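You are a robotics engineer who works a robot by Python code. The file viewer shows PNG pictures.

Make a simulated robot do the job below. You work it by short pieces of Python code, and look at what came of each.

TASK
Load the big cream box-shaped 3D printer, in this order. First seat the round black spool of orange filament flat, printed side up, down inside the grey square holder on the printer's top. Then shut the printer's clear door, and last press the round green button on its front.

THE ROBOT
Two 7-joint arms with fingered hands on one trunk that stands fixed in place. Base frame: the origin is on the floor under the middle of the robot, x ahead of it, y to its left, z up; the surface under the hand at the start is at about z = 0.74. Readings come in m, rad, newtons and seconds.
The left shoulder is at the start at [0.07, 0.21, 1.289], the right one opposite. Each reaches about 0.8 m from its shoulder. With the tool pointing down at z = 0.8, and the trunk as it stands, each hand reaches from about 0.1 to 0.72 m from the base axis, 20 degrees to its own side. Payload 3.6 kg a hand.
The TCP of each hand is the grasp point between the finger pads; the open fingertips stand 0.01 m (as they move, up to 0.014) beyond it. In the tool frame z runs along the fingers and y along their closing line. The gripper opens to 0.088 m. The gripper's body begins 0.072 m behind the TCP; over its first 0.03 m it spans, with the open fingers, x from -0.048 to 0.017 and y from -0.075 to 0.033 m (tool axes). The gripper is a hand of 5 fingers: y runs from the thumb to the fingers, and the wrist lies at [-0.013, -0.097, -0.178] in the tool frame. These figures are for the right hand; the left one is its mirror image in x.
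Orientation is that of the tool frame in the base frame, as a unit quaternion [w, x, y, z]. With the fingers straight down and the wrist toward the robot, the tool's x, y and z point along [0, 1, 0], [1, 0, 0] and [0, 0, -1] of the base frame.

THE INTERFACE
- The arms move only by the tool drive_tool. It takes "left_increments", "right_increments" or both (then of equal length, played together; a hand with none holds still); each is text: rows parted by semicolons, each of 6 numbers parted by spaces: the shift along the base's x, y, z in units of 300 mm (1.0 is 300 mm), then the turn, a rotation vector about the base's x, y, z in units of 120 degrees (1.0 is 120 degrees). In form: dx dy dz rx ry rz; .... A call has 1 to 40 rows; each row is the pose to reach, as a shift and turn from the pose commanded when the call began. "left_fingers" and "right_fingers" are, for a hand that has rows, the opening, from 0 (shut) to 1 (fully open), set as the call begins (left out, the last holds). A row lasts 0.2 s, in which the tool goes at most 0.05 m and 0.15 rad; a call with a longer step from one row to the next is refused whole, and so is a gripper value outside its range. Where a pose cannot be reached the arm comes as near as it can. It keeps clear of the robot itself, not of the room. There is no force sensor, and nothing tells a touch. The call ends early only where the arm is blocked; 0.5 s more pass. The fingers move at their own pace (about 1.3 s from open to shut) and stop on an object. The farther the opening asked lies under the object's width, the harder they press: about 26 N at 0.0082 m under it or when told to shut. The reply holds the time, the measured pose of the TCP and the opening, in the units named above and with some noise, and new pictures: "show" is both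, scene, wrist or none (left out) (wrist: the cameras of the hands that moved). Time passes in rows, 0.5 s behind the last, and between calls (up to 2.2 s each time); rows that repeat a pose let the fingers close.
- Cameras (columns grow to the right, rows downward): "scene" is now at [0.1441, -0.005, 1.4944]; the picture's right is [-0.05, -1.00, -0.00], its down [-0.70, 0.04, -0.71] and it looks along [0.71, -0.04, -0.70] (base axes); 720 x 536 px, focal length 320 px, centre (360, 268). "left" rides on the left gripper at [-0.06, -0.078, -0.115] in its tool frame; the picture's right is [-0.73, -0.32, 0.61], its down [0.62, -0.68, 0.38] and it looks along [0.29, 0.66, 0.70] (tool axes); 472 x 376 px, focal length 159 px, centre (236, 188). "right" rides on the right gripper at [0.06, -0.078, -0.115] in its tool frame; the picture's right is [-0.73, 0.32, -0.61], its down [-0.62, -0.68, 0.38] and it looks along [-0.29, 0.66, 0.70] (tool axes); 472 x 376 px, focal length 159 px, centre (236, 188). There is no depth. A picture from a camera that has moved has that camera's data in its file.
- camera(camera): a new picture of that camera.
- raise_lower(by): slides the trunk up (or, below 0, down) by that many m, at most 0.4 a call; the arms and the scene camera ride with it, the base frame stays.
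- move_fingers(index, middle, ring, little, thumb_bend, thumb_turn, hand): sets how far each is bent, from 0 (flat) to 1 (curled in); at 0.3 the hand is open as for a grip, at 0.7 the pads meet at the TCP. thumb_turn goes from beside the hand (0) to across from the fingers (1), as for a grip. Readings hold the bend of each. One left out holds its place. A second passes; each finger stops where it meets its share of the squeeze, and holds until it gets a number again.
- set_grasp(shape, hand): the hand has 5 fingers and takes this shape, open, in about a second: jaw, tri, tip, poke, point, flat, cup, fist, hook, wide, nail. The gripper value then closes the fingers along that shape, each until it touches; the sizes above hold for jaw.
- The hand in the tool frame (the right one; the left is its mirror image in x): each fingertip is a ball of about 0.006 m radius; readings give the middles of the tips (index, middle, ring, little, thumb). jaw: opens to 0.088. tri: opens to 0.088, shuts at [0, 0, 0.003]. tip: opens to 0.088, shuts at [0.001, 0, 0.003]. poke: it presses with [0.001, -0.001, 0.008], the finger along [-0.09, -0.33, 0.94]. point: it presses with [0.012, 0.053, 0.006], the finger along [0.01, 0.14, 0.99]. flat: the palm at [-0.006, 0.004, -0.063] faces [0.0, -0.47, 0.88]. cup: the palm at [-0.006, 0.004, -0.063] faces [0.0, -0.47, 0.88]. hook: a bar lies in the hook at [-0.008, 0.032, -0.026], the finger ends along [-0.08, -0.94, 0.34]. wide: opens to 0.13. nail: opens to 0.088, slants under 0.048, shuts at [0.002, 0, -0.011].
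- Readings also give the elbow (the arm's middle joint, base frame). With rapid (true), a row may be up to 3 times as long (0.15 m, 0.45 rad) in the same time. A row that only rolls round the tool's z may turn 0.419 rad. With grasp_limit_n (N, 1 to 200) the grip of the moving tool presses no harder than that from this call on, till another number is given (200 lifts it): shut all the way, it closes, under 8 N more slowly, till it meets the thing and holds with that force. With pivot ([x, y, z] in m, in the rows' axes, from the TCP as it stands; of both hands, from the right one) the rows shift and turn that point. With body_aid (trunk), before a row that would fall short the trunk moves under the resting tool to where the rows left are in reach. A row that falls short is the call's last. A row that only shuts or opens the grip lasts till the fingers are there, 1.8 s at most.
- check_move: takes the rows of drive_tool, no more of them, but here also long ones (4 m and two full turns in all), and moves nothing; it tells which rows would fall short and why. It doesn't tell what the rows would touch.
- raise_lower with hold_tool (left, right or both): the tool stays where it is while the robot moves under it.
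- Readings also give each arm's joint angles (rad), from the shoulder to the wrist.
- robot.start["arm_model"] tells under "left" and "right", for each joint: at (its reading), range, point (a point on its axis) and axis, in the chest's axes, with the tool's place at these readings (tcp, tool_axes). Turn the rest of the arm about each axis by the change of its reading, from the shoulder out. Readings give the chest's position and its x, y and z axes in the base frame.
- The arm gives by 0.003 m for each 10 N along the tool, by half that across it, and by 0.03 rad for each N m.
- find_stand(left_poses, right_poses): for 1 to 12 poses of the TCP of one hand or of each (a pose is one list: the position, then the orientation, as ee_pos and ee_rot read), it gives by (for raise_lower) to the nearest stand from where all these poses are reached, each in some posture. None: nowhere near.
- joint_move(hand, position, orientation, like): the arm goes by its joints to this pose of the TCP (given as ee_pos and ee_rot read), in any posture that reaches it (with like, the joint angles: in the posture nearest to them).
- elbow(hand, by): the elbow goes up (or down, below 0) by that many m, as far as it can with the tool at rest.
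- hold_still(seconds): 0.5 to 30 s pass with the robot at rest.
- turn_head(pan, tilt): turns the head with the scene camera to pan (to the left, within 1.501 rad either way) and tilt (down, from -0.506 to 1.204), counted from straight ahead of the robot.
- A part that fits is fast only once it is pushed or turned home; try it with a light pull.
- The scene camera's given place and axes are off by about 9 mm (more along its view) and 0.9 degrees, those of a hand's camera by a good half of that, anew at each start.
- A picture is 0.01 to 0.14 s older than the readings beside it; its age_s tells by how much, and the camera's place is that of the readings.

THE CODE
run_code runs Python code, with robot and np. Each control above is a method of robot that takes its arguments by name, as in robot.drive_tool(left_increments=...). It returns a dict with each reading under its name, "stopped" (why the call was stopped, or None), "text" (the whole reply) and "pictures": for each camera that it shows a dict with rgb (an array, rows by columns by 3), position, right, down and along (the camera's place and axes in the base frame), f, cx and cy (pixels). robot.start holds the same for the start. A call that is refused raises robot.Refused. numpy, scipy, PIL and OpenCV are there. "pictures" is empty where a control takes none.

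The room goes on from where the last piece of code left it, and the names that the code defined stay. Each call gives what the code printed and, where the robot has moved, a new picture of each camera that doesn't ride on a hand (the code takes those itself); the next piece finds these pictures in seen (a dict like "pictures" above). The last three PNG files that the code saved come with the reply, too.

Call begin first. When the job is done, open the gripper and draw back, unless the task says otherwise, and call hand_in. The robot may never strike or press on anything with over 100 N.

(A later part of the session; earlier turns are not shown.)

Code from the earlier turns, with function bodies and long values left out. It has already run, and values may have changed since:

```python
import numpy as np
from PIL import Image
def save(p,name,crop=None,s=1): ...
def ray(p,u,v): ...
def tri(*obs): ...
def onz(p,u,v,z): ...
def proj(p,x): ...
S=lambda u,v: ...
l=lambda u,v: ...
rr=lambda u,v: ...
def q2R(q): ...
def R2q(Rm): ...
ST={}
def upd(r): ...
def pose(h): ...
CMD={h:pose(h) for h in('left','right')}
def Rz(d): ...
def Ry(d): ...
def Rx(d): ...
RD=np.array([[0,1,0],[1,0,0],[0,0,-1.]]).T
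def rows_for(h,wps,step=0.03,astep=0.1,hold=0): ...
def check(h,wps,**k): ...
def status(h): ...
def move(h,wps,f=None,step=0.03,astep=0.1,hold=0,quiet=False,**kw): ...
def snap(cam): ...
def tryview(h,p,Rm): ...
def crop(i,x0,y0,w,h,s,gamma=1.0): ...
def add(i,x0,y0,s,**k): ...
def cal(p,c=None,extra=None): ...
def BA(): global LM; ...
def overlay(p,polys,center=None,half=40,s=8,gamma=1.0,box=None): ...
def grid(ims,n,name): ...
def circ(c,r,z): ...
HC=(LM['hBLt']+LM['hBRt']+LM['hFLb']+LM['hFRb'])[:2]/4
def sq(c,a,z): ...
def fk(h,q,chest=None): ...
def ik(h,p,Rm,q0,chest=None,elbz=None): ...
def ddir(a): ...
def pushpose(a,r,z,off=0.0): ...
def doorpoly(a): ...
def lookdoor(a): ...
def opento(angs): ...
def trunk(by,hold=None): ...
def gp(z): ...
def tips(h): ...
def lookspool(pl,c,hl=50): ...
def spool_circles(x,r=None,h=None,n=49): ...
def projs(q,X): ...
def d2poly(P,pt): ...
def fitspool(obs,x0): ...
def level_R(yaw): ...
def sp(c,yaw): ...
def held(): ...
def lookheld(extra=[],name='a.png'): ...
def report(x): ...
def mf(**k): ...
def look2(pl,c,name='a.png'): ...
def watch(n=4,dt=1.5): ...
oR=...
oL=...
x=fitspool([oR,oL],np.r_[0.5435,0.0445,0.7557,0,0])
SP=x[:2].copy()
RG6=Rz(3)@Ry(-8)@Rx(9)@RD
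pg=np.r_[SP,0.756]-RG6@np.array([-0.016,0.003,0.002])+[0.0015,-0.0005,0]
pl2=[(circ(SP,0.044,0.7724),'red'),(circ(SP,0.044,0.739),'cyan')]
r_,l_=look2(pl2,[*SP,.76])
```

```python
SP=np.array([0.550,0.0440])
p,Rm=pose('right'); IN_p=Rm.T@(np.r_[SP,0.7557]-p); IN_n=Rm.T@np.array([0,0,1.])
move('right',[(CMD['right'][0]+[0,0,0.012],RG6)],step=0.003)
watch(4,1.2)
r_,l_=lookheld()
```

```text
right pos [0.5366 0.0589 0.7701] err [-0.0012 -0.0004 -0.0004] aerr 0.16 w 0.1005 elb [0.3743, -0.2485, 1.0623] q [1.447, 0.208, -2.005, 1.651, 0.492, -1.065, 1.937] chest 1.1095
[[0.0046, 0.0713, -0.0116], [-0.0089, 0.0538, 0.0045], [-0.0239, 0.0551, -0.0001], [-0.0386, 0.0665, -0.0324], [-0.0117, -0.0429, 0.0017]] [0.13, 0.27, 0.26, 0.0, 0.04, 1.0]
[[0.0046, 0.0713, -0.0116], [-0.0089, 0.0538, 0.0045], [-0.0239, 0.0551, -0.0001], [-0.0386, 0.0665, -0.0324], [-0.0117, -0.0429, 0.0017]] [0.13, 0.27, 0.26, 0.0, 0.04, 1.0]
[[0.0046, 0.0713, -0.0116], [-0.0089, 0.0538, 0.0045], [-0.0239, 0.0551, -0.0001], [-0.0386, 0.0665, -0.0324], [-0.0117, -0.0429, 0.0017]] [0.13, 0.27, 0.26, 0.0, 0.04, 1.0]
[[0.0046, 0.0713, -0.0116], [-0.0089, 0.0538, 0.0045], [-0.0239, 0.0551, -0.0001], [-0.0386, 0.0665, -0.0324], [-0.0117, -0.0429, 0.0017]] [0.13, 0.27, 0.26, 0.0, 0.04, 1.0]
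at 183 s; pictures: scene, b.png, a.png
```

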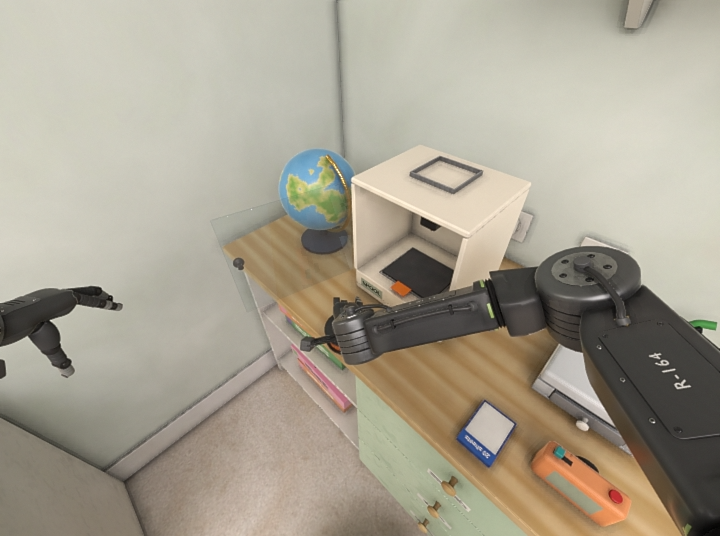

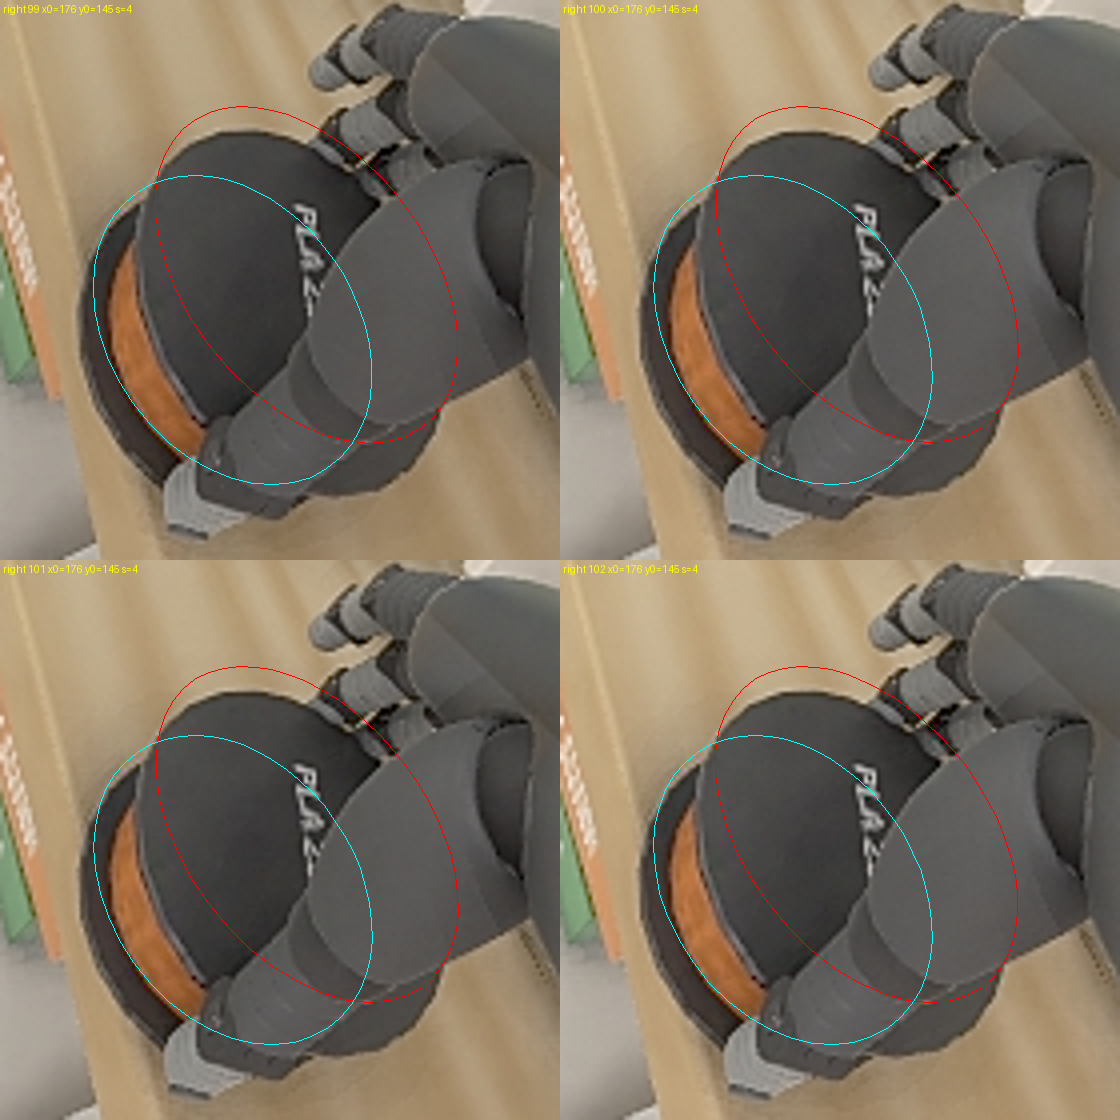

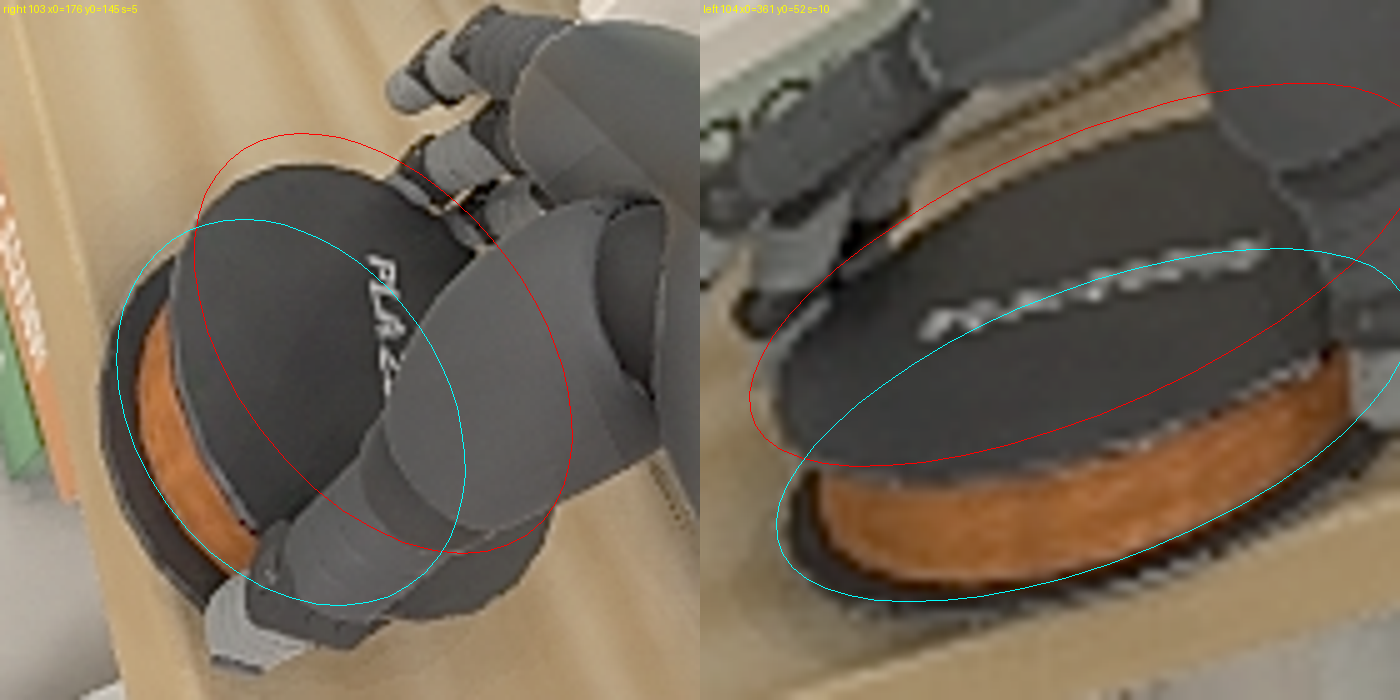

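```python
move('right',[(CMD['right'][0]+[0,0,-0.009],RG6)],step=0.003)
move('right',[(CMD['right'][0],RG6)],f=1.0,hold=5,quiet=True)
upd(robot.hold_still(seconds=0.5)); print(ST['right_fingertips'],ST['right_bend'])
SP=np.array([0.547,0.044])
pl2=[(circ(SP,0.044,0.7724),'red'),(circ(SP,0.044,0.739),'cyan')]
r_,l_=look2(pl2,[*SP,.76])
```

```text
right pos [0.5359 0.0596 0.7645] err [-0.0019  0.0003  0.003 ] aerr 0.36 w 0.1004 elb [0.3703, -0.2461, 1.0576] q [1.433, 0.202, -2.005, 1.632, 0.49, -1.054, 1.932] chest 1.1096
[[0.0046, 0.0713, -0.0116], [-0.0091, 0.0705, -0.0111], [-0.0244, 0.0717, -0.0139], [-0.0386, 0.0665, -0.0324], [0.0004, -0.0712, -0.013]] [0.13, 0.15, 0.11, 0.0, 0.0, 1.0]
at 186 s; pictures: scene, a.png
```

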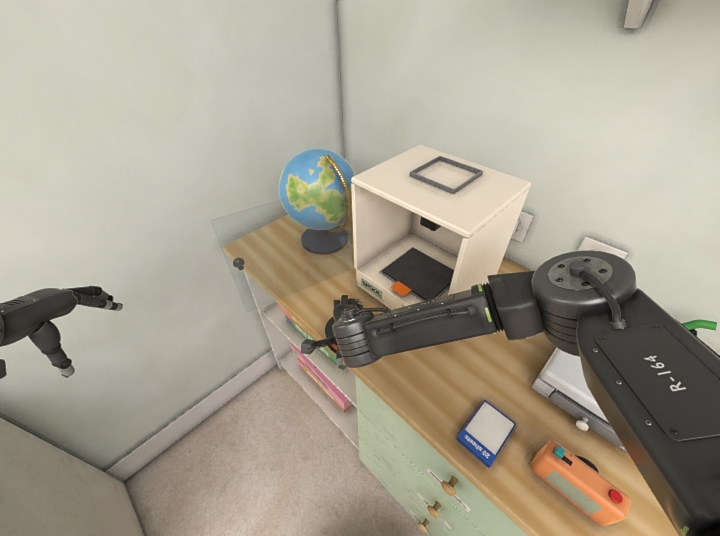

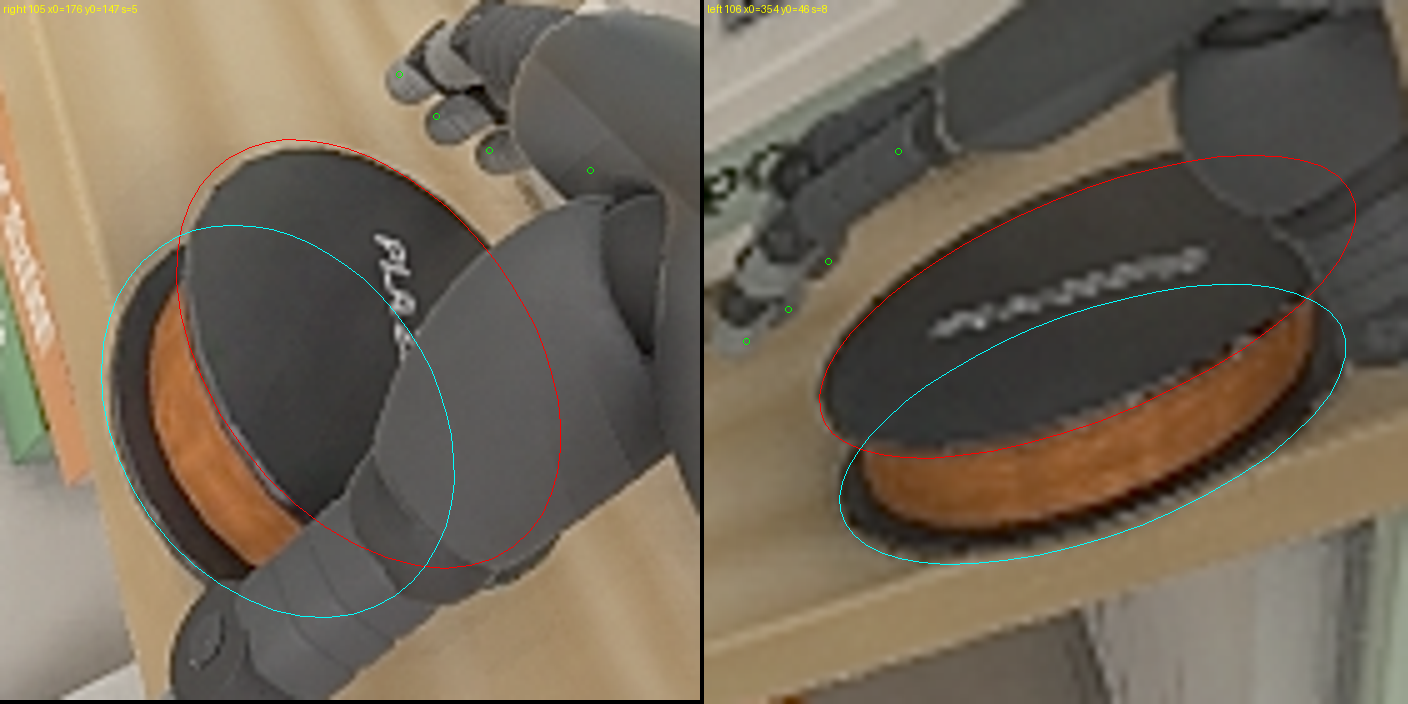

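```python
SP=np.array([0.547,0.0412])
RG7=Rz(3)@Ry(-6.5)@Rx(8)@RD
pg=np.r_[SP,0.757]-RG7@np.array([-0.008,0.001,0.002])+[0.0018,0,0]; pg[2]=0.7565
move('right',[(pg,RG7)],step=0.003,astep=0.04)
move('right',[(pg,RG7)],f=0.82,hold=3,quiet=True); print(ST['right_fingertips'],ST['right_bend'])
move('right',[(pg,RG7)],f=0.0,hold=12,grasp_limit_n=22)
upd(robot.hold_still(seconds=1.0)); print(ST['right_fingertips'],ST['right_bend'])
pl2=[(circ(SP,0.044,0.7724),'red'),(circ(SP,0.044,0.739),'cyan')]
look2(pl2,[*SP,.76],'b.png')
mf(index=0.12,little=0.15)
upd(robot.hold_still(seconds=1.0)); print(ST['right_fingertips'],ST['right_bend'])
print(tips('right')); status('right')
r_,l_=look2(pl2,[*SP,.76])
```

```text
right pos [0.545  0.0498 0.7587] err [-0.0021  0.001   0.0022] aerr 0.37 w 0.13 elb [0.37, -0.2501, 1.0509] q [1.428, 0.215, -2.011, 1.6, 0.51, -1.021, 1.897] chest 1.1096
[[0.0047, 0.0589, -0.0034], [-0.0088, 0.0594, -0.002], [-0.0233, 0.0599, -0.0047], [-0.0349, 0.0577, -0.0228], [0.0004, -0.0599, -0.0034]] [0.24, 0.24, 0.22, 0.17, 0.0, 1.0]
right pos [0.5452 0.0483 0.7583] err [-0.0019 -0.0005  0.0018] aerr 0.37 w 0.0827 elb [0.3713, -0.2497, 1.0565] q [1.429, 0.215, -2.009, 1.597, 0.515, -1.019, 1.892] chest 1.1094
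[[0.0054, 0.0536, 0.0003], [-0.0098, 0.0469, 0.0031], [-0.0232, 0.0473, 0.0006], [-0.0362, 0.0433, -0.0148], [-0.0016, -0.0472, 0.0017]] [0.29, 0.33, 0.33, 0.37, 0.35, 0.98]
[[0.0082, 0.0674, -0.0081], [-0.0095, 0.0483, 0.0022], [-0.0233, 0.0478, -0.0003], [-0.0386, 0.0501, -0.0164], [-0.0001, -0.0443, 0.0032]] [0.16, 0.31, 0.32, 0.26, 0.36, 0.97]
[[0.0078, 0.0698, -0.0109], [-0.009, 0.0478, 0.0026], [-0.0233, 0.0478, -0.0003], [-0.0393, 0.0515, -0.0187], [0.0003, -0.0426, 0.0031]] [0.13, 0.32, 0.33, 0.23, 0.34, 0.97]
[[0.6128 0.058  0.7776]
 [0.5935 0.0422 0.7596]
 [0.5942 0.0276 0.7604]
 [0.5972 0.0094 0.7767]
 [0.5032 0.0465 0.7504]]
right pos [0.5452 0.0481 0.7581] err [-0.0019 -0.0007  0.0016] aerr 0.23 w 0.0987 elb [0.3713, -0.2497, 1.0565] q [1.431, 0.215, -2.009, 1.595, 0.525, -1.018, 1.885] chest 1.1094
at 197 s; pictures: scene, b.png, a.png
```

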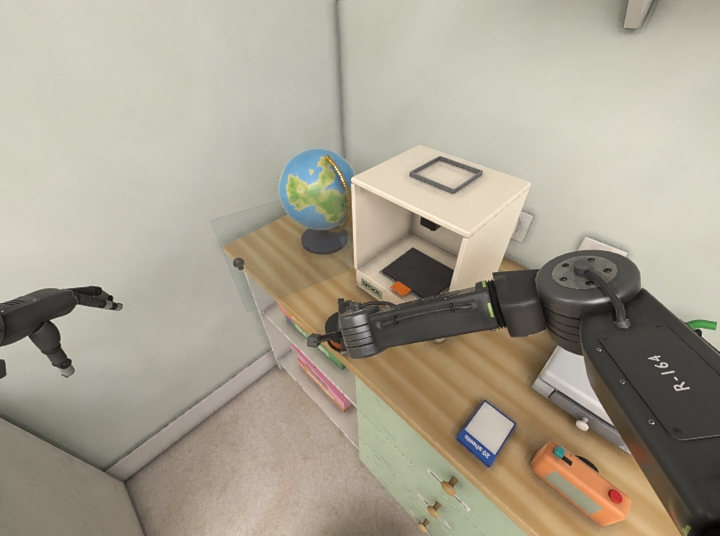

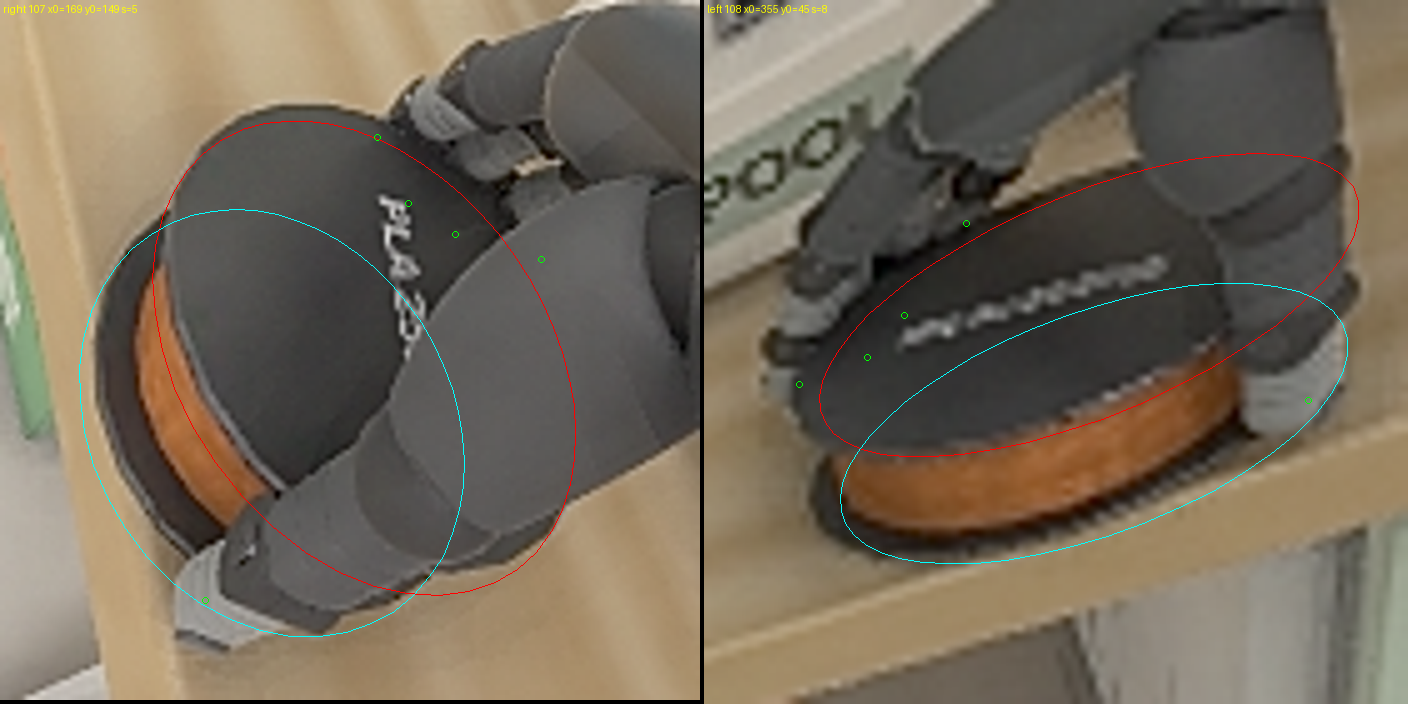

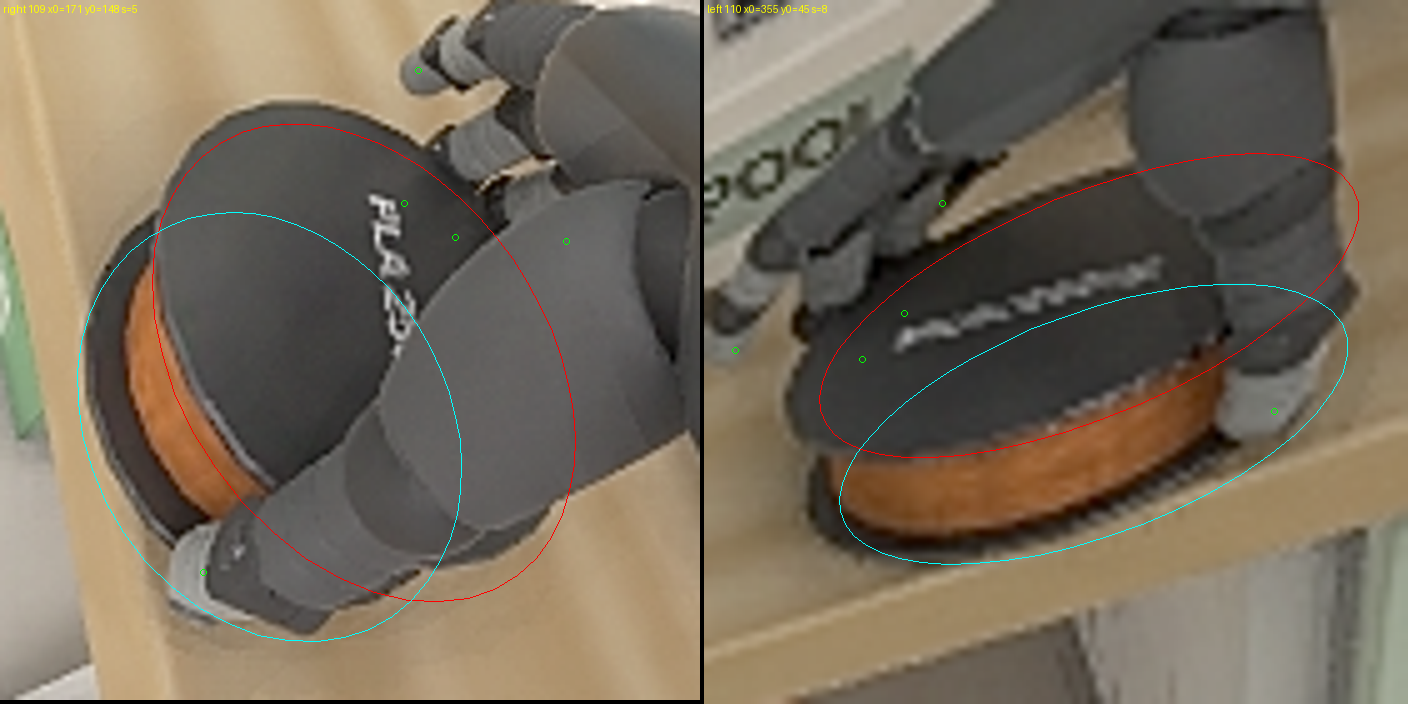

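```python
SP=np.array([0.5548,0.042])
p,Rm=pose('right'); IN_p=Rm.T@(np.r_[SP,0.7557]-p); IN_n=Rm.T@np.array([0,0,1.])
move('right',[(CMD['right'][0]+[0,0,0.016],RG7)],step=0.003)
watch(4,1.2)
r_,l_=lookheld()
```

```text
right pos [0.5457 0.0501 0.7714] err [-0.0014  0.0013 -0.0011] aerr 0.23 w 0.0987 elb [0.3704, -0.2523, 1.0675] q [1.466, 0.222, -2.005, 1.627, 0.553, -1.031, 1.883] chest 1.1109
[[0.0078, 0.0698, -0.0109], [-0.009, 0.0478, 0.0026], [-0.0227, 0.0463, -0.0002], [-0.0402, 0.052, -0.0192], [0.0003, -0.0426, 0.0031]] [0.13, 0.32, 0.33, 0.22, 0.34, 0.97]
[[0.0078, 0.0698, -0.0109], [-0.009, 0.0478, 0.0026], [-0.0227, 0.0463, -0.0002], [-0.0402, 0.052, -0.0192], [0.0003, -0.0426, 0.0031]] [0.13, 0.32, 0.33, 0.22, 0.34, 0.97]
[[0.0078, 0.0698, -0.0109], [-0.009, 0.0478, 0.0026], [-0.0227, 0.0463, -0.0002], [-0.0402, 0.052, -0.0192], [0.0003, -0.0426, 0.0031]] [0.13, 0.32, 0.33, 0.22, 0.34, 0.97]
[[0.0078, 0.0698, -0.0109], [-0.009, 0.0478, 0.0026], [-0.0227, 0.0463, -0.0002], [-0.0402, 0.052, -0.0192], [0.0003, -0.0426, 0.0031]] [0.13, 0.32, 0.33, 0.22, 0.34, 0.97]
at 203 s; pictures: scene, b.png, a.png
```

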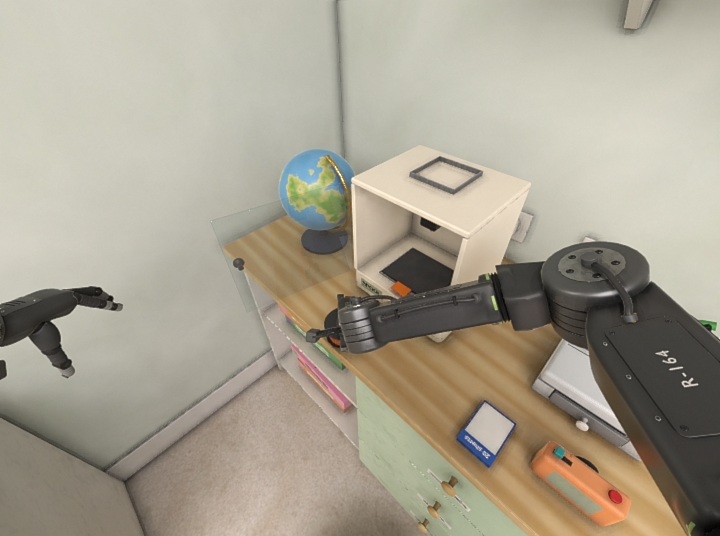

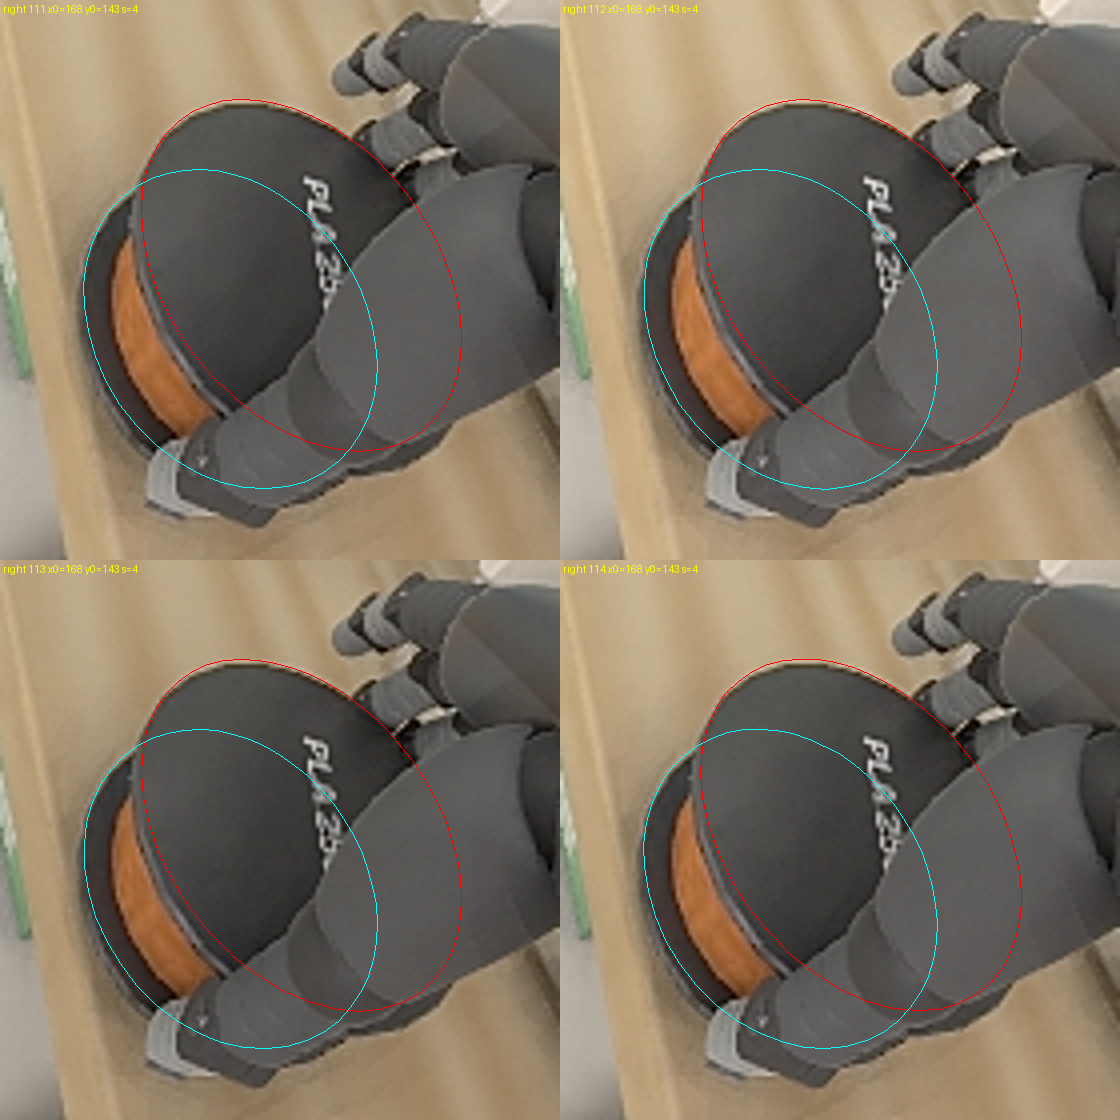

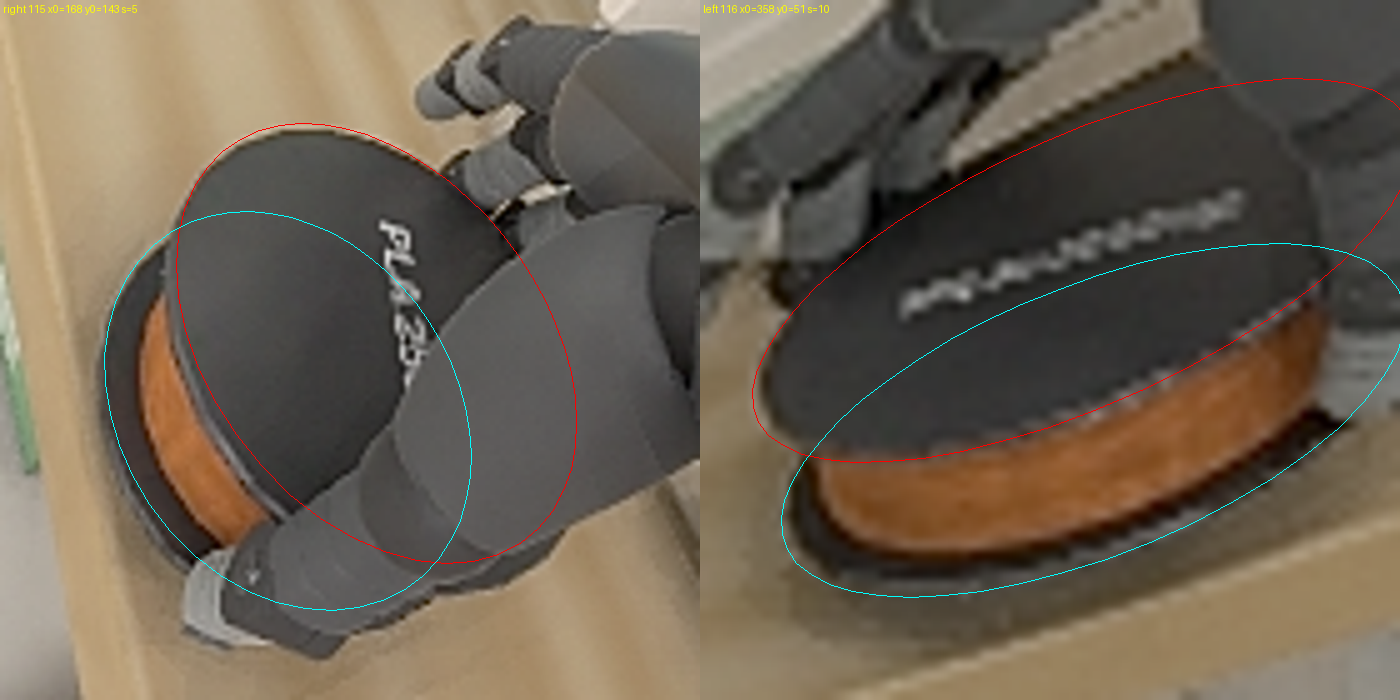

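```python
ref=r_
b=CMD['right'][0]+[-0.012,-0.03,0.008]
move('right',[(b,RG7)],step=0.01)
move('right',[(b+[0,0,0.025],RG7),(b,RG7),(b+[0,0,0.025],RG7),(b,RG7),(b+[-0.012,-0.015,0],RG7),(b,RG7),(b+[-0.012,-0.015,0],RG7),(b,RG7)],step=0.03)
watch(2,4)
r_,l_=lookheld()
d=np.abs(ref['rgb'].astype(int)-r_['rgb'].astype(int)).clip(0,85)*3
Image.fromarray(d.astype(np.uint8)).crop((160,130,330,300)).resize((680,680)).save('c.png')
```

```text
right pos [0.5336 0.0198 0.782 ] err [-0.0015  0.001   0.0015] aerr 0.23 w 0.0987 elb [0.3712, -0.2804, 1.0756] q [1.508, 0.321, -2.028, 1.761, 0.532, -1.049, 1.909] chest 1.1069
right pos [0.5338 0.0194 0.7824] err [-0.0013  0.0006  0.0019] aerr 0.41 w 0.0972 elb [0.3647, -0.2844, 1.0765] q [1.504, 0.326, -2.018, 1.763, 0.534, -1.052, 1.899] chest 1.1067
[[0.0078, 0.0698, -0.0109], [-0.0094, 0.0468, 0.0023], [-0.0227, 0.0459, 0.0], [-0.0409, 0.0567, -0.0229], [0.0016, -0.0408, 0.0029]] [0.13, 0.33, 0.34, 0.14, 0.33, 0.97]
[[0.0078, 0.0698, -0.0109], [-0.0094, 0.0468, 0.0023], [-0.0227, 0.0459, 0.0], [-0.0409, 0.0567, -0.0229], [0.0016, -0.0408, 0.0029]] [0.13, 0.33, 0.34, 0.14, 0.33, 0.97]
at 210 s; pictures: scene, b.png, a.png, c.png
```

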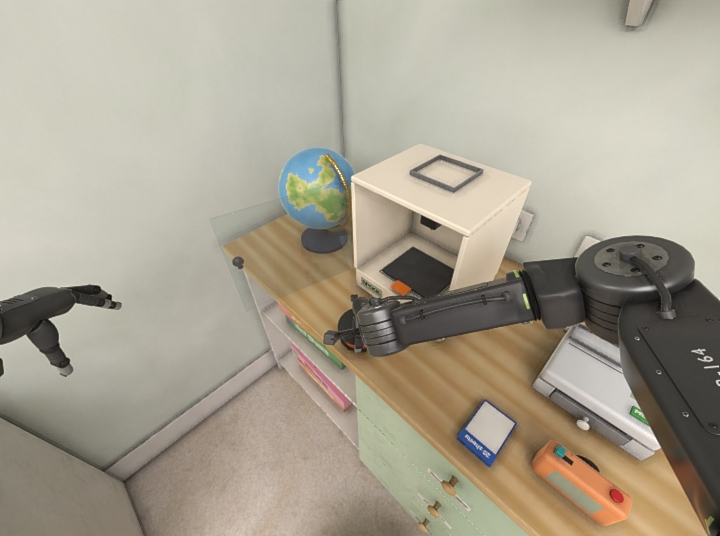

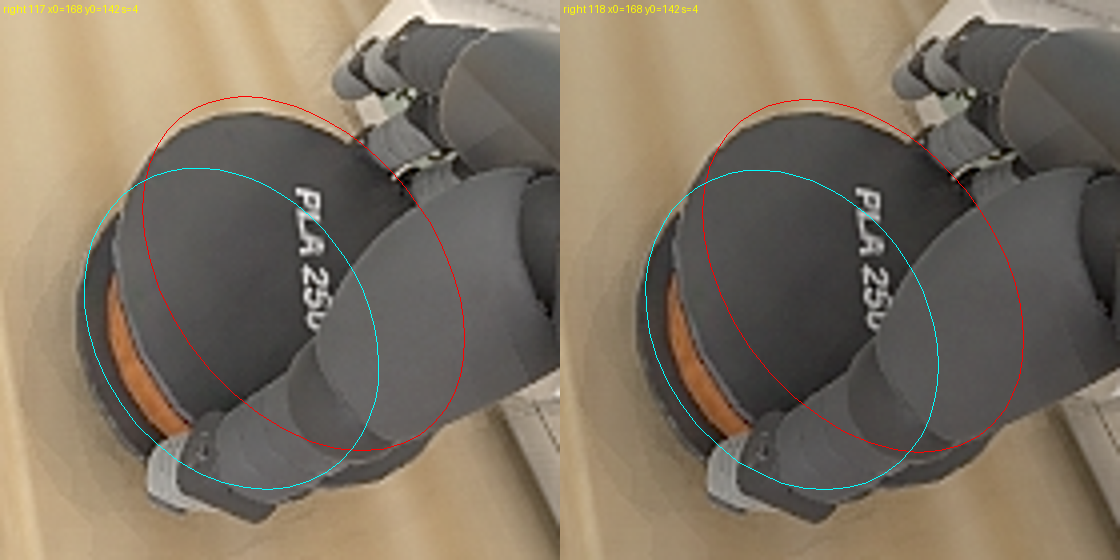

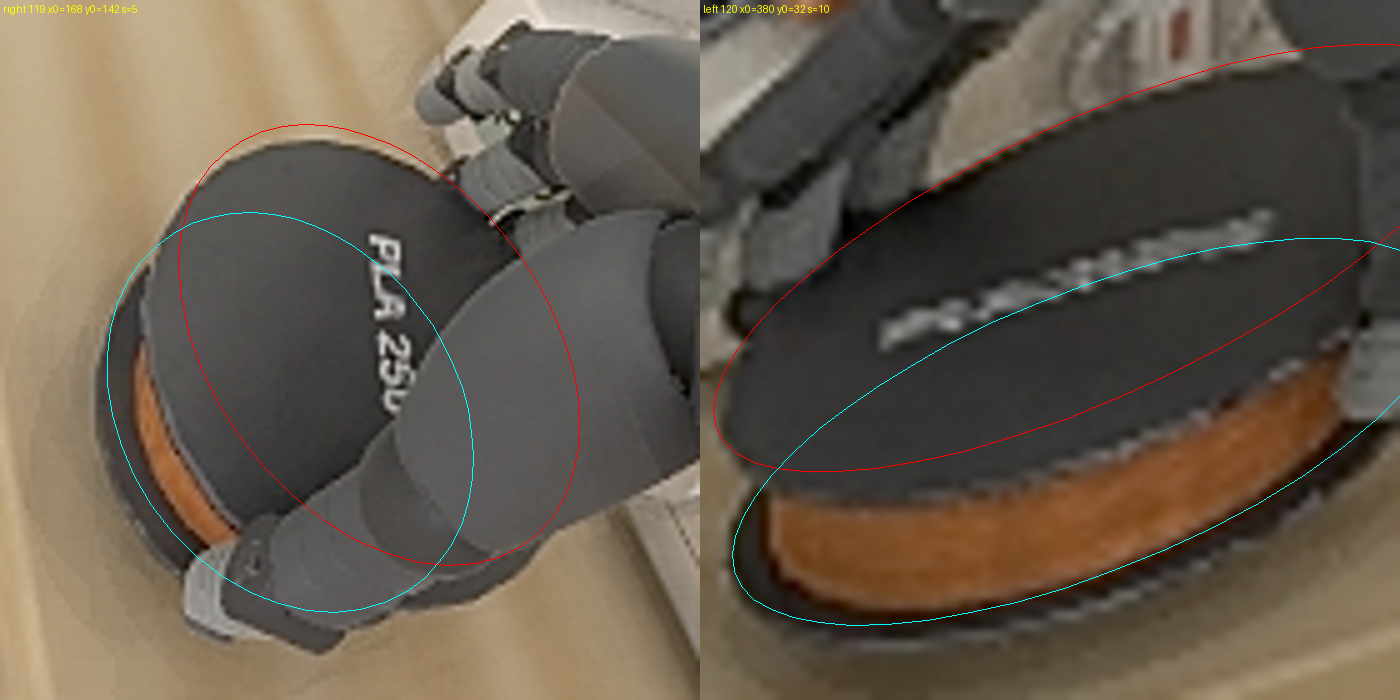

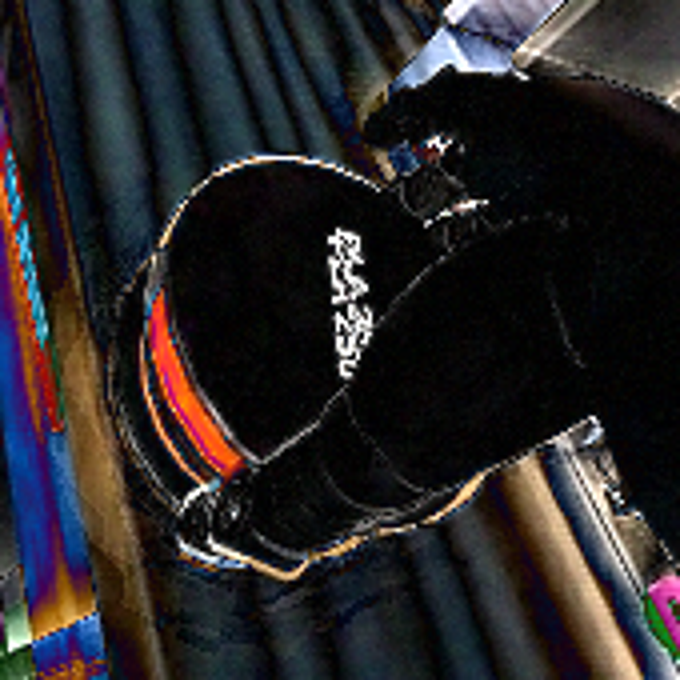

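```python
oR=(r_,(168,142,5),[(310,140),(250,153),(195,188),(160,250),(148,320),(160,390),(190,460),(238,527),(400,155),(440,610),(490,592),(530,555)],[(95,420),(100,345),(125,290),(108,485),(140,545),(172,578)])
oL=(l_,(380,32,10),[(22,410),(45,470),(130,497),(260,492),(420,445),(560,380),(630,338),(240,185),(400,105),(520,70)],[(25,560),(70,625),(180,650),(330,632),(500,570),(640,490)])
x=fitspool([oR,oL],held()); x1=fitspool([oR],x)
IN_p,IN_n=report(x)
ref=r_
b=CMD['right'][0]
for k in range(2):
  move('right',[(b+[0,0,0.025],RG7),(b,RG7),(b+[0,0,0.025],RG7),(b,RG7),(b+[-0.012,-0.015,0],RG7),(b,RG7),(b+[-0.012,-0.015,0],RG7),(b,RG7)],step=0.03)
  print(ST['right_fingertips'],ST['right_bend'])
r_,l_=lookheld()
def diff(a,b,name='c.png'):
    d=np.abs(a['rgb'].astype(int)-b['rgb'].astype(int)).clip(0,85)*3
    Image.fromarray(d.astype(np.uint8)).crop((160,130,330,300)).resize((680,680)).save(name)
diff(ref,r_)
```

```text
c [0.54   0.0123 0.7761] tilt [-1.7729 -5.5976] rms 0.9118977848951115 bottom z 0.7551704379770243 0.7641638094657593
c [0.5392 0.0122 0.7769] tilt [-0.4199 -6.0135] rms 0.3722425899263109 bottom z 0.7559098679057813 0.7651341207750996
[[  0.0656  13.7786   0.0193]
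 [  0.0418  -0.2681   0.0029]
 [  0.0438 -18.2523   0.0028]
 [  0.0637 -33.3767   0.0223]
 [  0.0467 172.58     0.0027]]
in hand [-0.0074  0.005   0.0048] [ 0.1755  0.0174 -0.9843]
right pos [0.5343 0.0185 0.7817] err [-0.0008 -0.0003  0.0012] aerr 0.28 w 0.0972 elb [0.3654, -0.2821, 1.0737] q [1.51, 0.328, -2.021, 1.765, 0.538, -1.051, 1.901] chest 1.1056
[[0.0078, 0.0698, -0.0109], [-0.0094, 0.0468, 0.0023], [-0.0227, 0.0459, 0.0], [-0.0409, 0.0567, -0.0229], [0.0016, -0.0408, 0.0029]] [0.13, 0.33, 0.34, 0.14, 0.33, 0.97]
right pos [0.5337 0.0201 0.7806] err [-0.0014  0.0013  0.0001] aerr 0.28 w 0.0972 elb [0.3685, -0.2857, 1.0738] q [1.496, 0.326, -2.012, 1.759, 0.531, -1.054, 1.895] chest 1.1074
[[0.0078, 0.0698, -0.0109], [-0.0094, 0.0468, 0.0023], [-0.0227, 0.0459, 0.0], [-0.0409, 0.0567, -0.0229], [0.0016, -0.0408, 0.0029]] [0.13, 0.33, 0.34, 0.14, 0.33, 0.97]
at 215 s; pictures: scene, a.png, c.png
```

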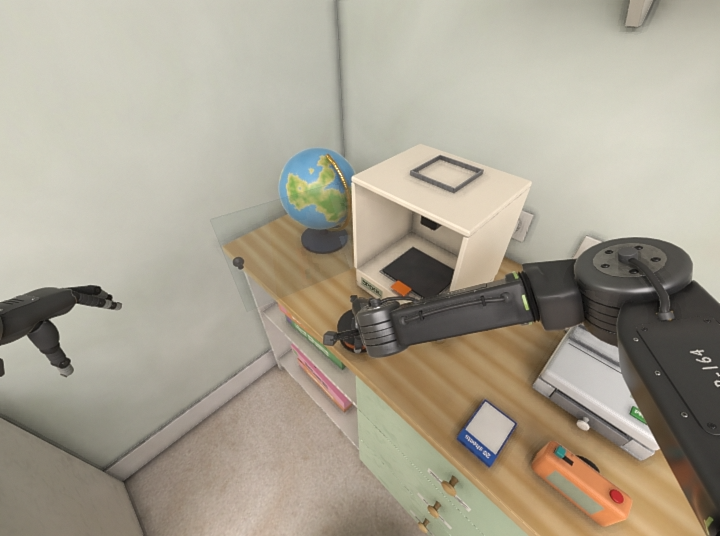

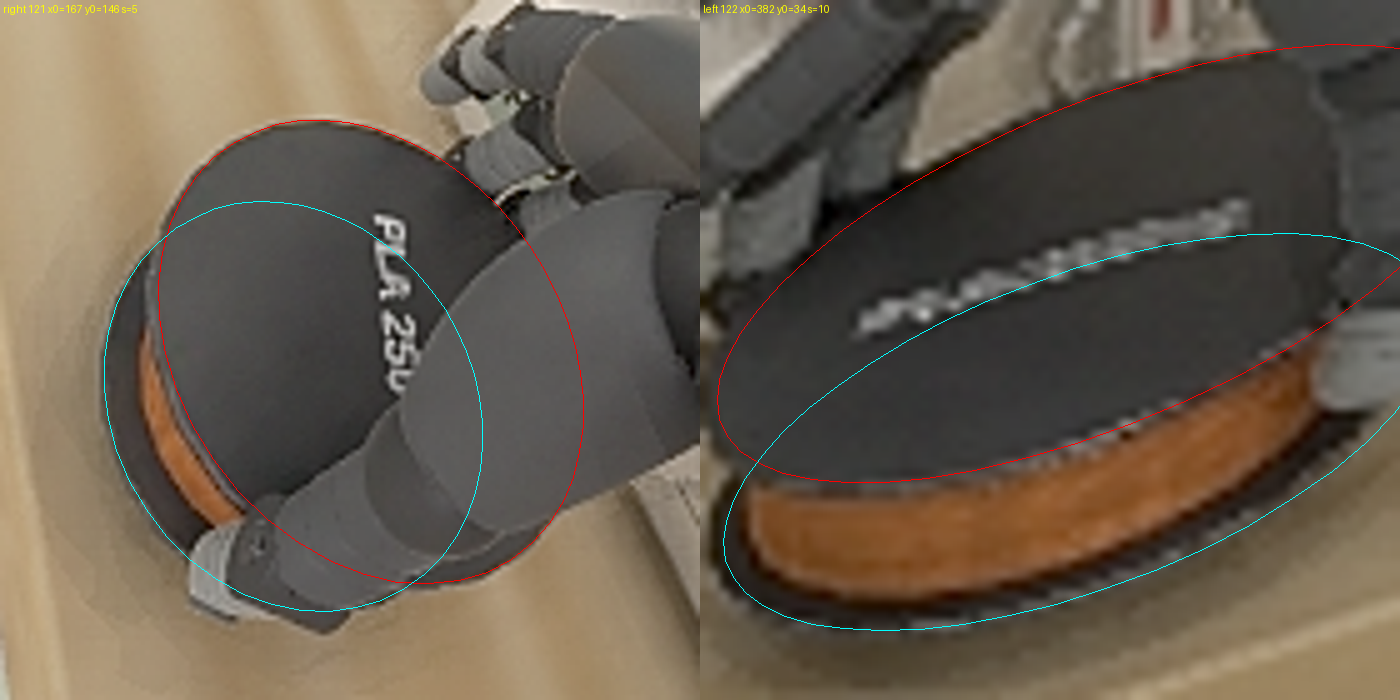

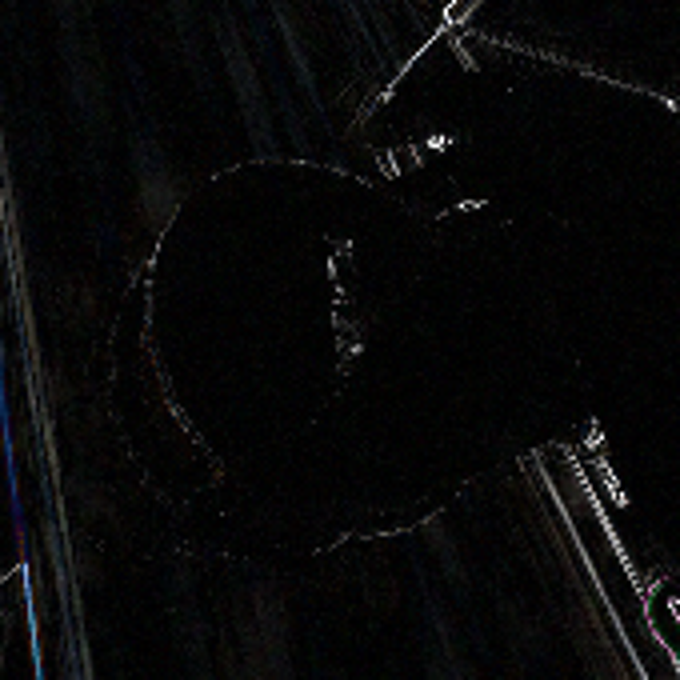

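```python
ref=r_
move('right',[sp([0.535,0.012,0.82],6)],step=0.01,astep=0.02)
trunk(0.09); trunk(0.09)
print(ST['right_fingertips'],ST['right_bend'])
check('right',[sp([0.535,0.012,1.10],6),sp([*HC,1.10],6),sp([*HC,1.05],6)])
move('right',[sp([0.535,0.012,1.10],6)],step=0.012)
r_,l_=lookheld(); diff(ref,r_)
```

```text
right pos [0.5281 0.0189 0.8268] err [-0.0011  0.001   0.0008] aerr 0.22 w 0.0972 elb [0.3618, -0.2981, 1.1093] q [1.607, 0.38, -1.963, 1.81, 0.773, -0.993, 1.744] chest 1.109
left pos [0.4    0.3885 1.0497] err [ 0.     -0.0015 -0.0003] aerr 0.29 w 0.0877 elb [0.0171, 0.4947, 1.0898] q [-0.607, 1.105, 0.916, 2.311, 1.281, -1.199, 0.204] chest 1.1961
right pos [0.5268 0.0183 0.918 ] err [-0.0024  0.0004  0.002 ] aerr 0.22 w 0.0972 elb [0.3661, -0.2995, 1.2004] q [1.62, 0.38, -1.972, 1.812, 0.78, -0.988, 1.747] chest 1.1961
left pos [0.4    0.3893 1.1403] err [ 0.     -0.0007  0.0003] aerr 0.29 w 0.0877 elb [0.0197, 0.4956, 1.1805] q [-0.609, 1.107, 0.925, 2.313, 1.286, -1.203, 0.206] chest 1.2844
right pos [0.5282 0.0179 1.0069] err [-0.001   0.      0.0009] aerr 0.22 w 0.0974 elb [0.3623, -0.3032, 1.2893] q [1.625, 0.382, -1.97, 1.817, 0.785, -0.991, 1.747] chest 1.2844
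[[0.0078, 0.0698, -0.0109], [-0.0094, 0.0468, 0.0023], [-0.0227, 0.0459, 0.0], [-0.0409, 0.0567, -0.0229], [0.0016, -0.0408, 0.0029]] [0.13, 0.33, 0.34, 0.14, 0.33, 0.97]
15 rows: every row is in reach
right fingertips at the last pose, as now bent (base frame): [[0.773, -0.14, 1.071], [0.752, -0.157, 1.054], [0.753, -0.171, 1.054], [0.765, -0.192, 1.074], [0.664, -0.156, 1.054]]
right pos [0.5273 0.019  1.1084] err [-0.0019  0.0011  0.0024] aerr 0.22 w 0.0974 elb [0.3505, -0.3097, 1.3498] q [1.826, 0.419, -1.876, 1.878, 1.049, -1.063, 1.627] chest 1.285
at 223 s; pictures: scene, a.png, c.png
```

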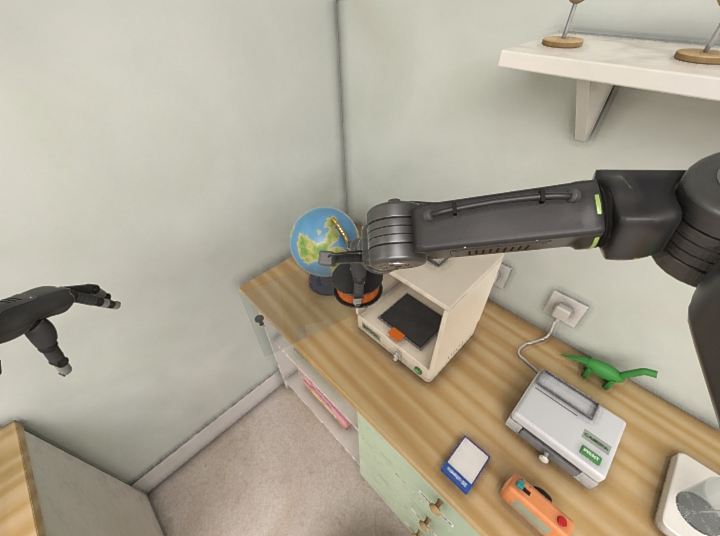

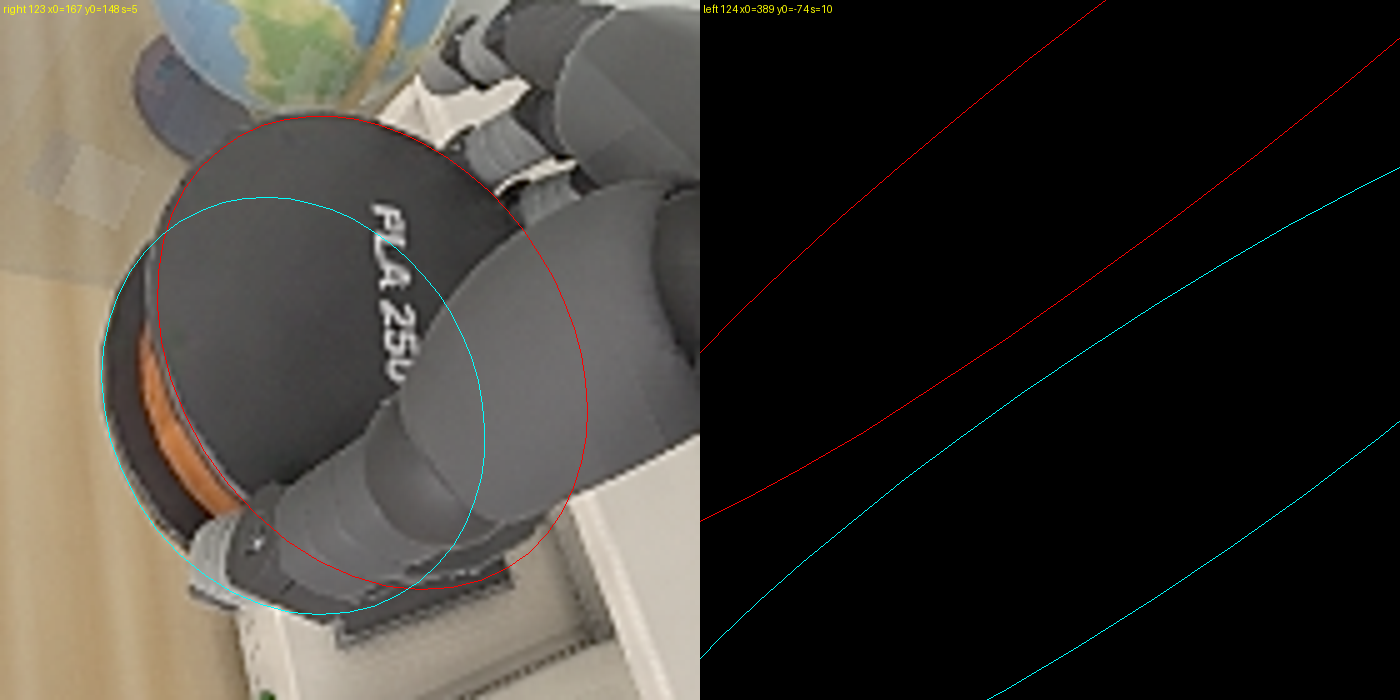

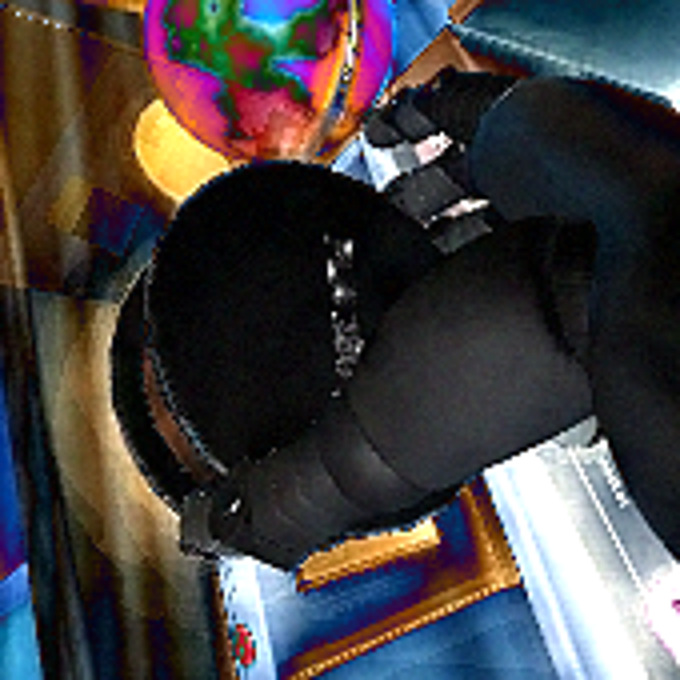

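```python
move('right',[sp([0.64,-0.10,1.095],6)],step=0.015)
upd(robot.hold_still(seconds=0.5)); ra=snap('right')
move('right',[sp([*HC,1.085],6)],step=0.012)
upd(robot.hold_still(seconds=0.5))
HP=[(sq(HC,0.0495,1.047),'yellow'),(sq(HC,0.0495,1.037),'lime')]
def lookhold():
    x=held(); T,B=spool_circles(x); pl=[(T,'red'),(B,'cyan')]+HP; print('held',x[:3],np.degrees(x[3:]))
    r_=snap('right'); s=snap('scene')
    overlay(r_,pl,[*HC,1.055],half=85,s=6,gamma=.8).save('a.png'); overlay(s,pl,[*HC,1.055],half=50,s=10,gamma=.8).save('b.png'); return r_,s
r_,s=lookhold()
overlay(ra,HP,box=(100,100,372,276),s=3).save('c.png')
```

```text
right pos [ 0.6346 -0.0927  1.102 ] err [0.0004 0.0014 0.001 ] aerr 0.19 w 0.0974 elb [0.3383, -0.3555, 1.329] q [1.775, 0.583, -1.904, 1.541, 1.253, -0.826, 1.108] chest 1.2862
right pos [ 0.7059 -0.1539  1.0912] err [0.     0.0001 0.0002] aerr 0.19 w 0.0974 elb [0.3513, -0.3427, 1.3062] q [1.667, 0.529, -1.836, 1.127, 1.51, -0.754, 0.644] chest 1.286
held [ 0.7117 -0.1598  1.0851] [-0.1571 -0.1076]
at 229 s; pictures: scene, a.png, b.png, c.png
```

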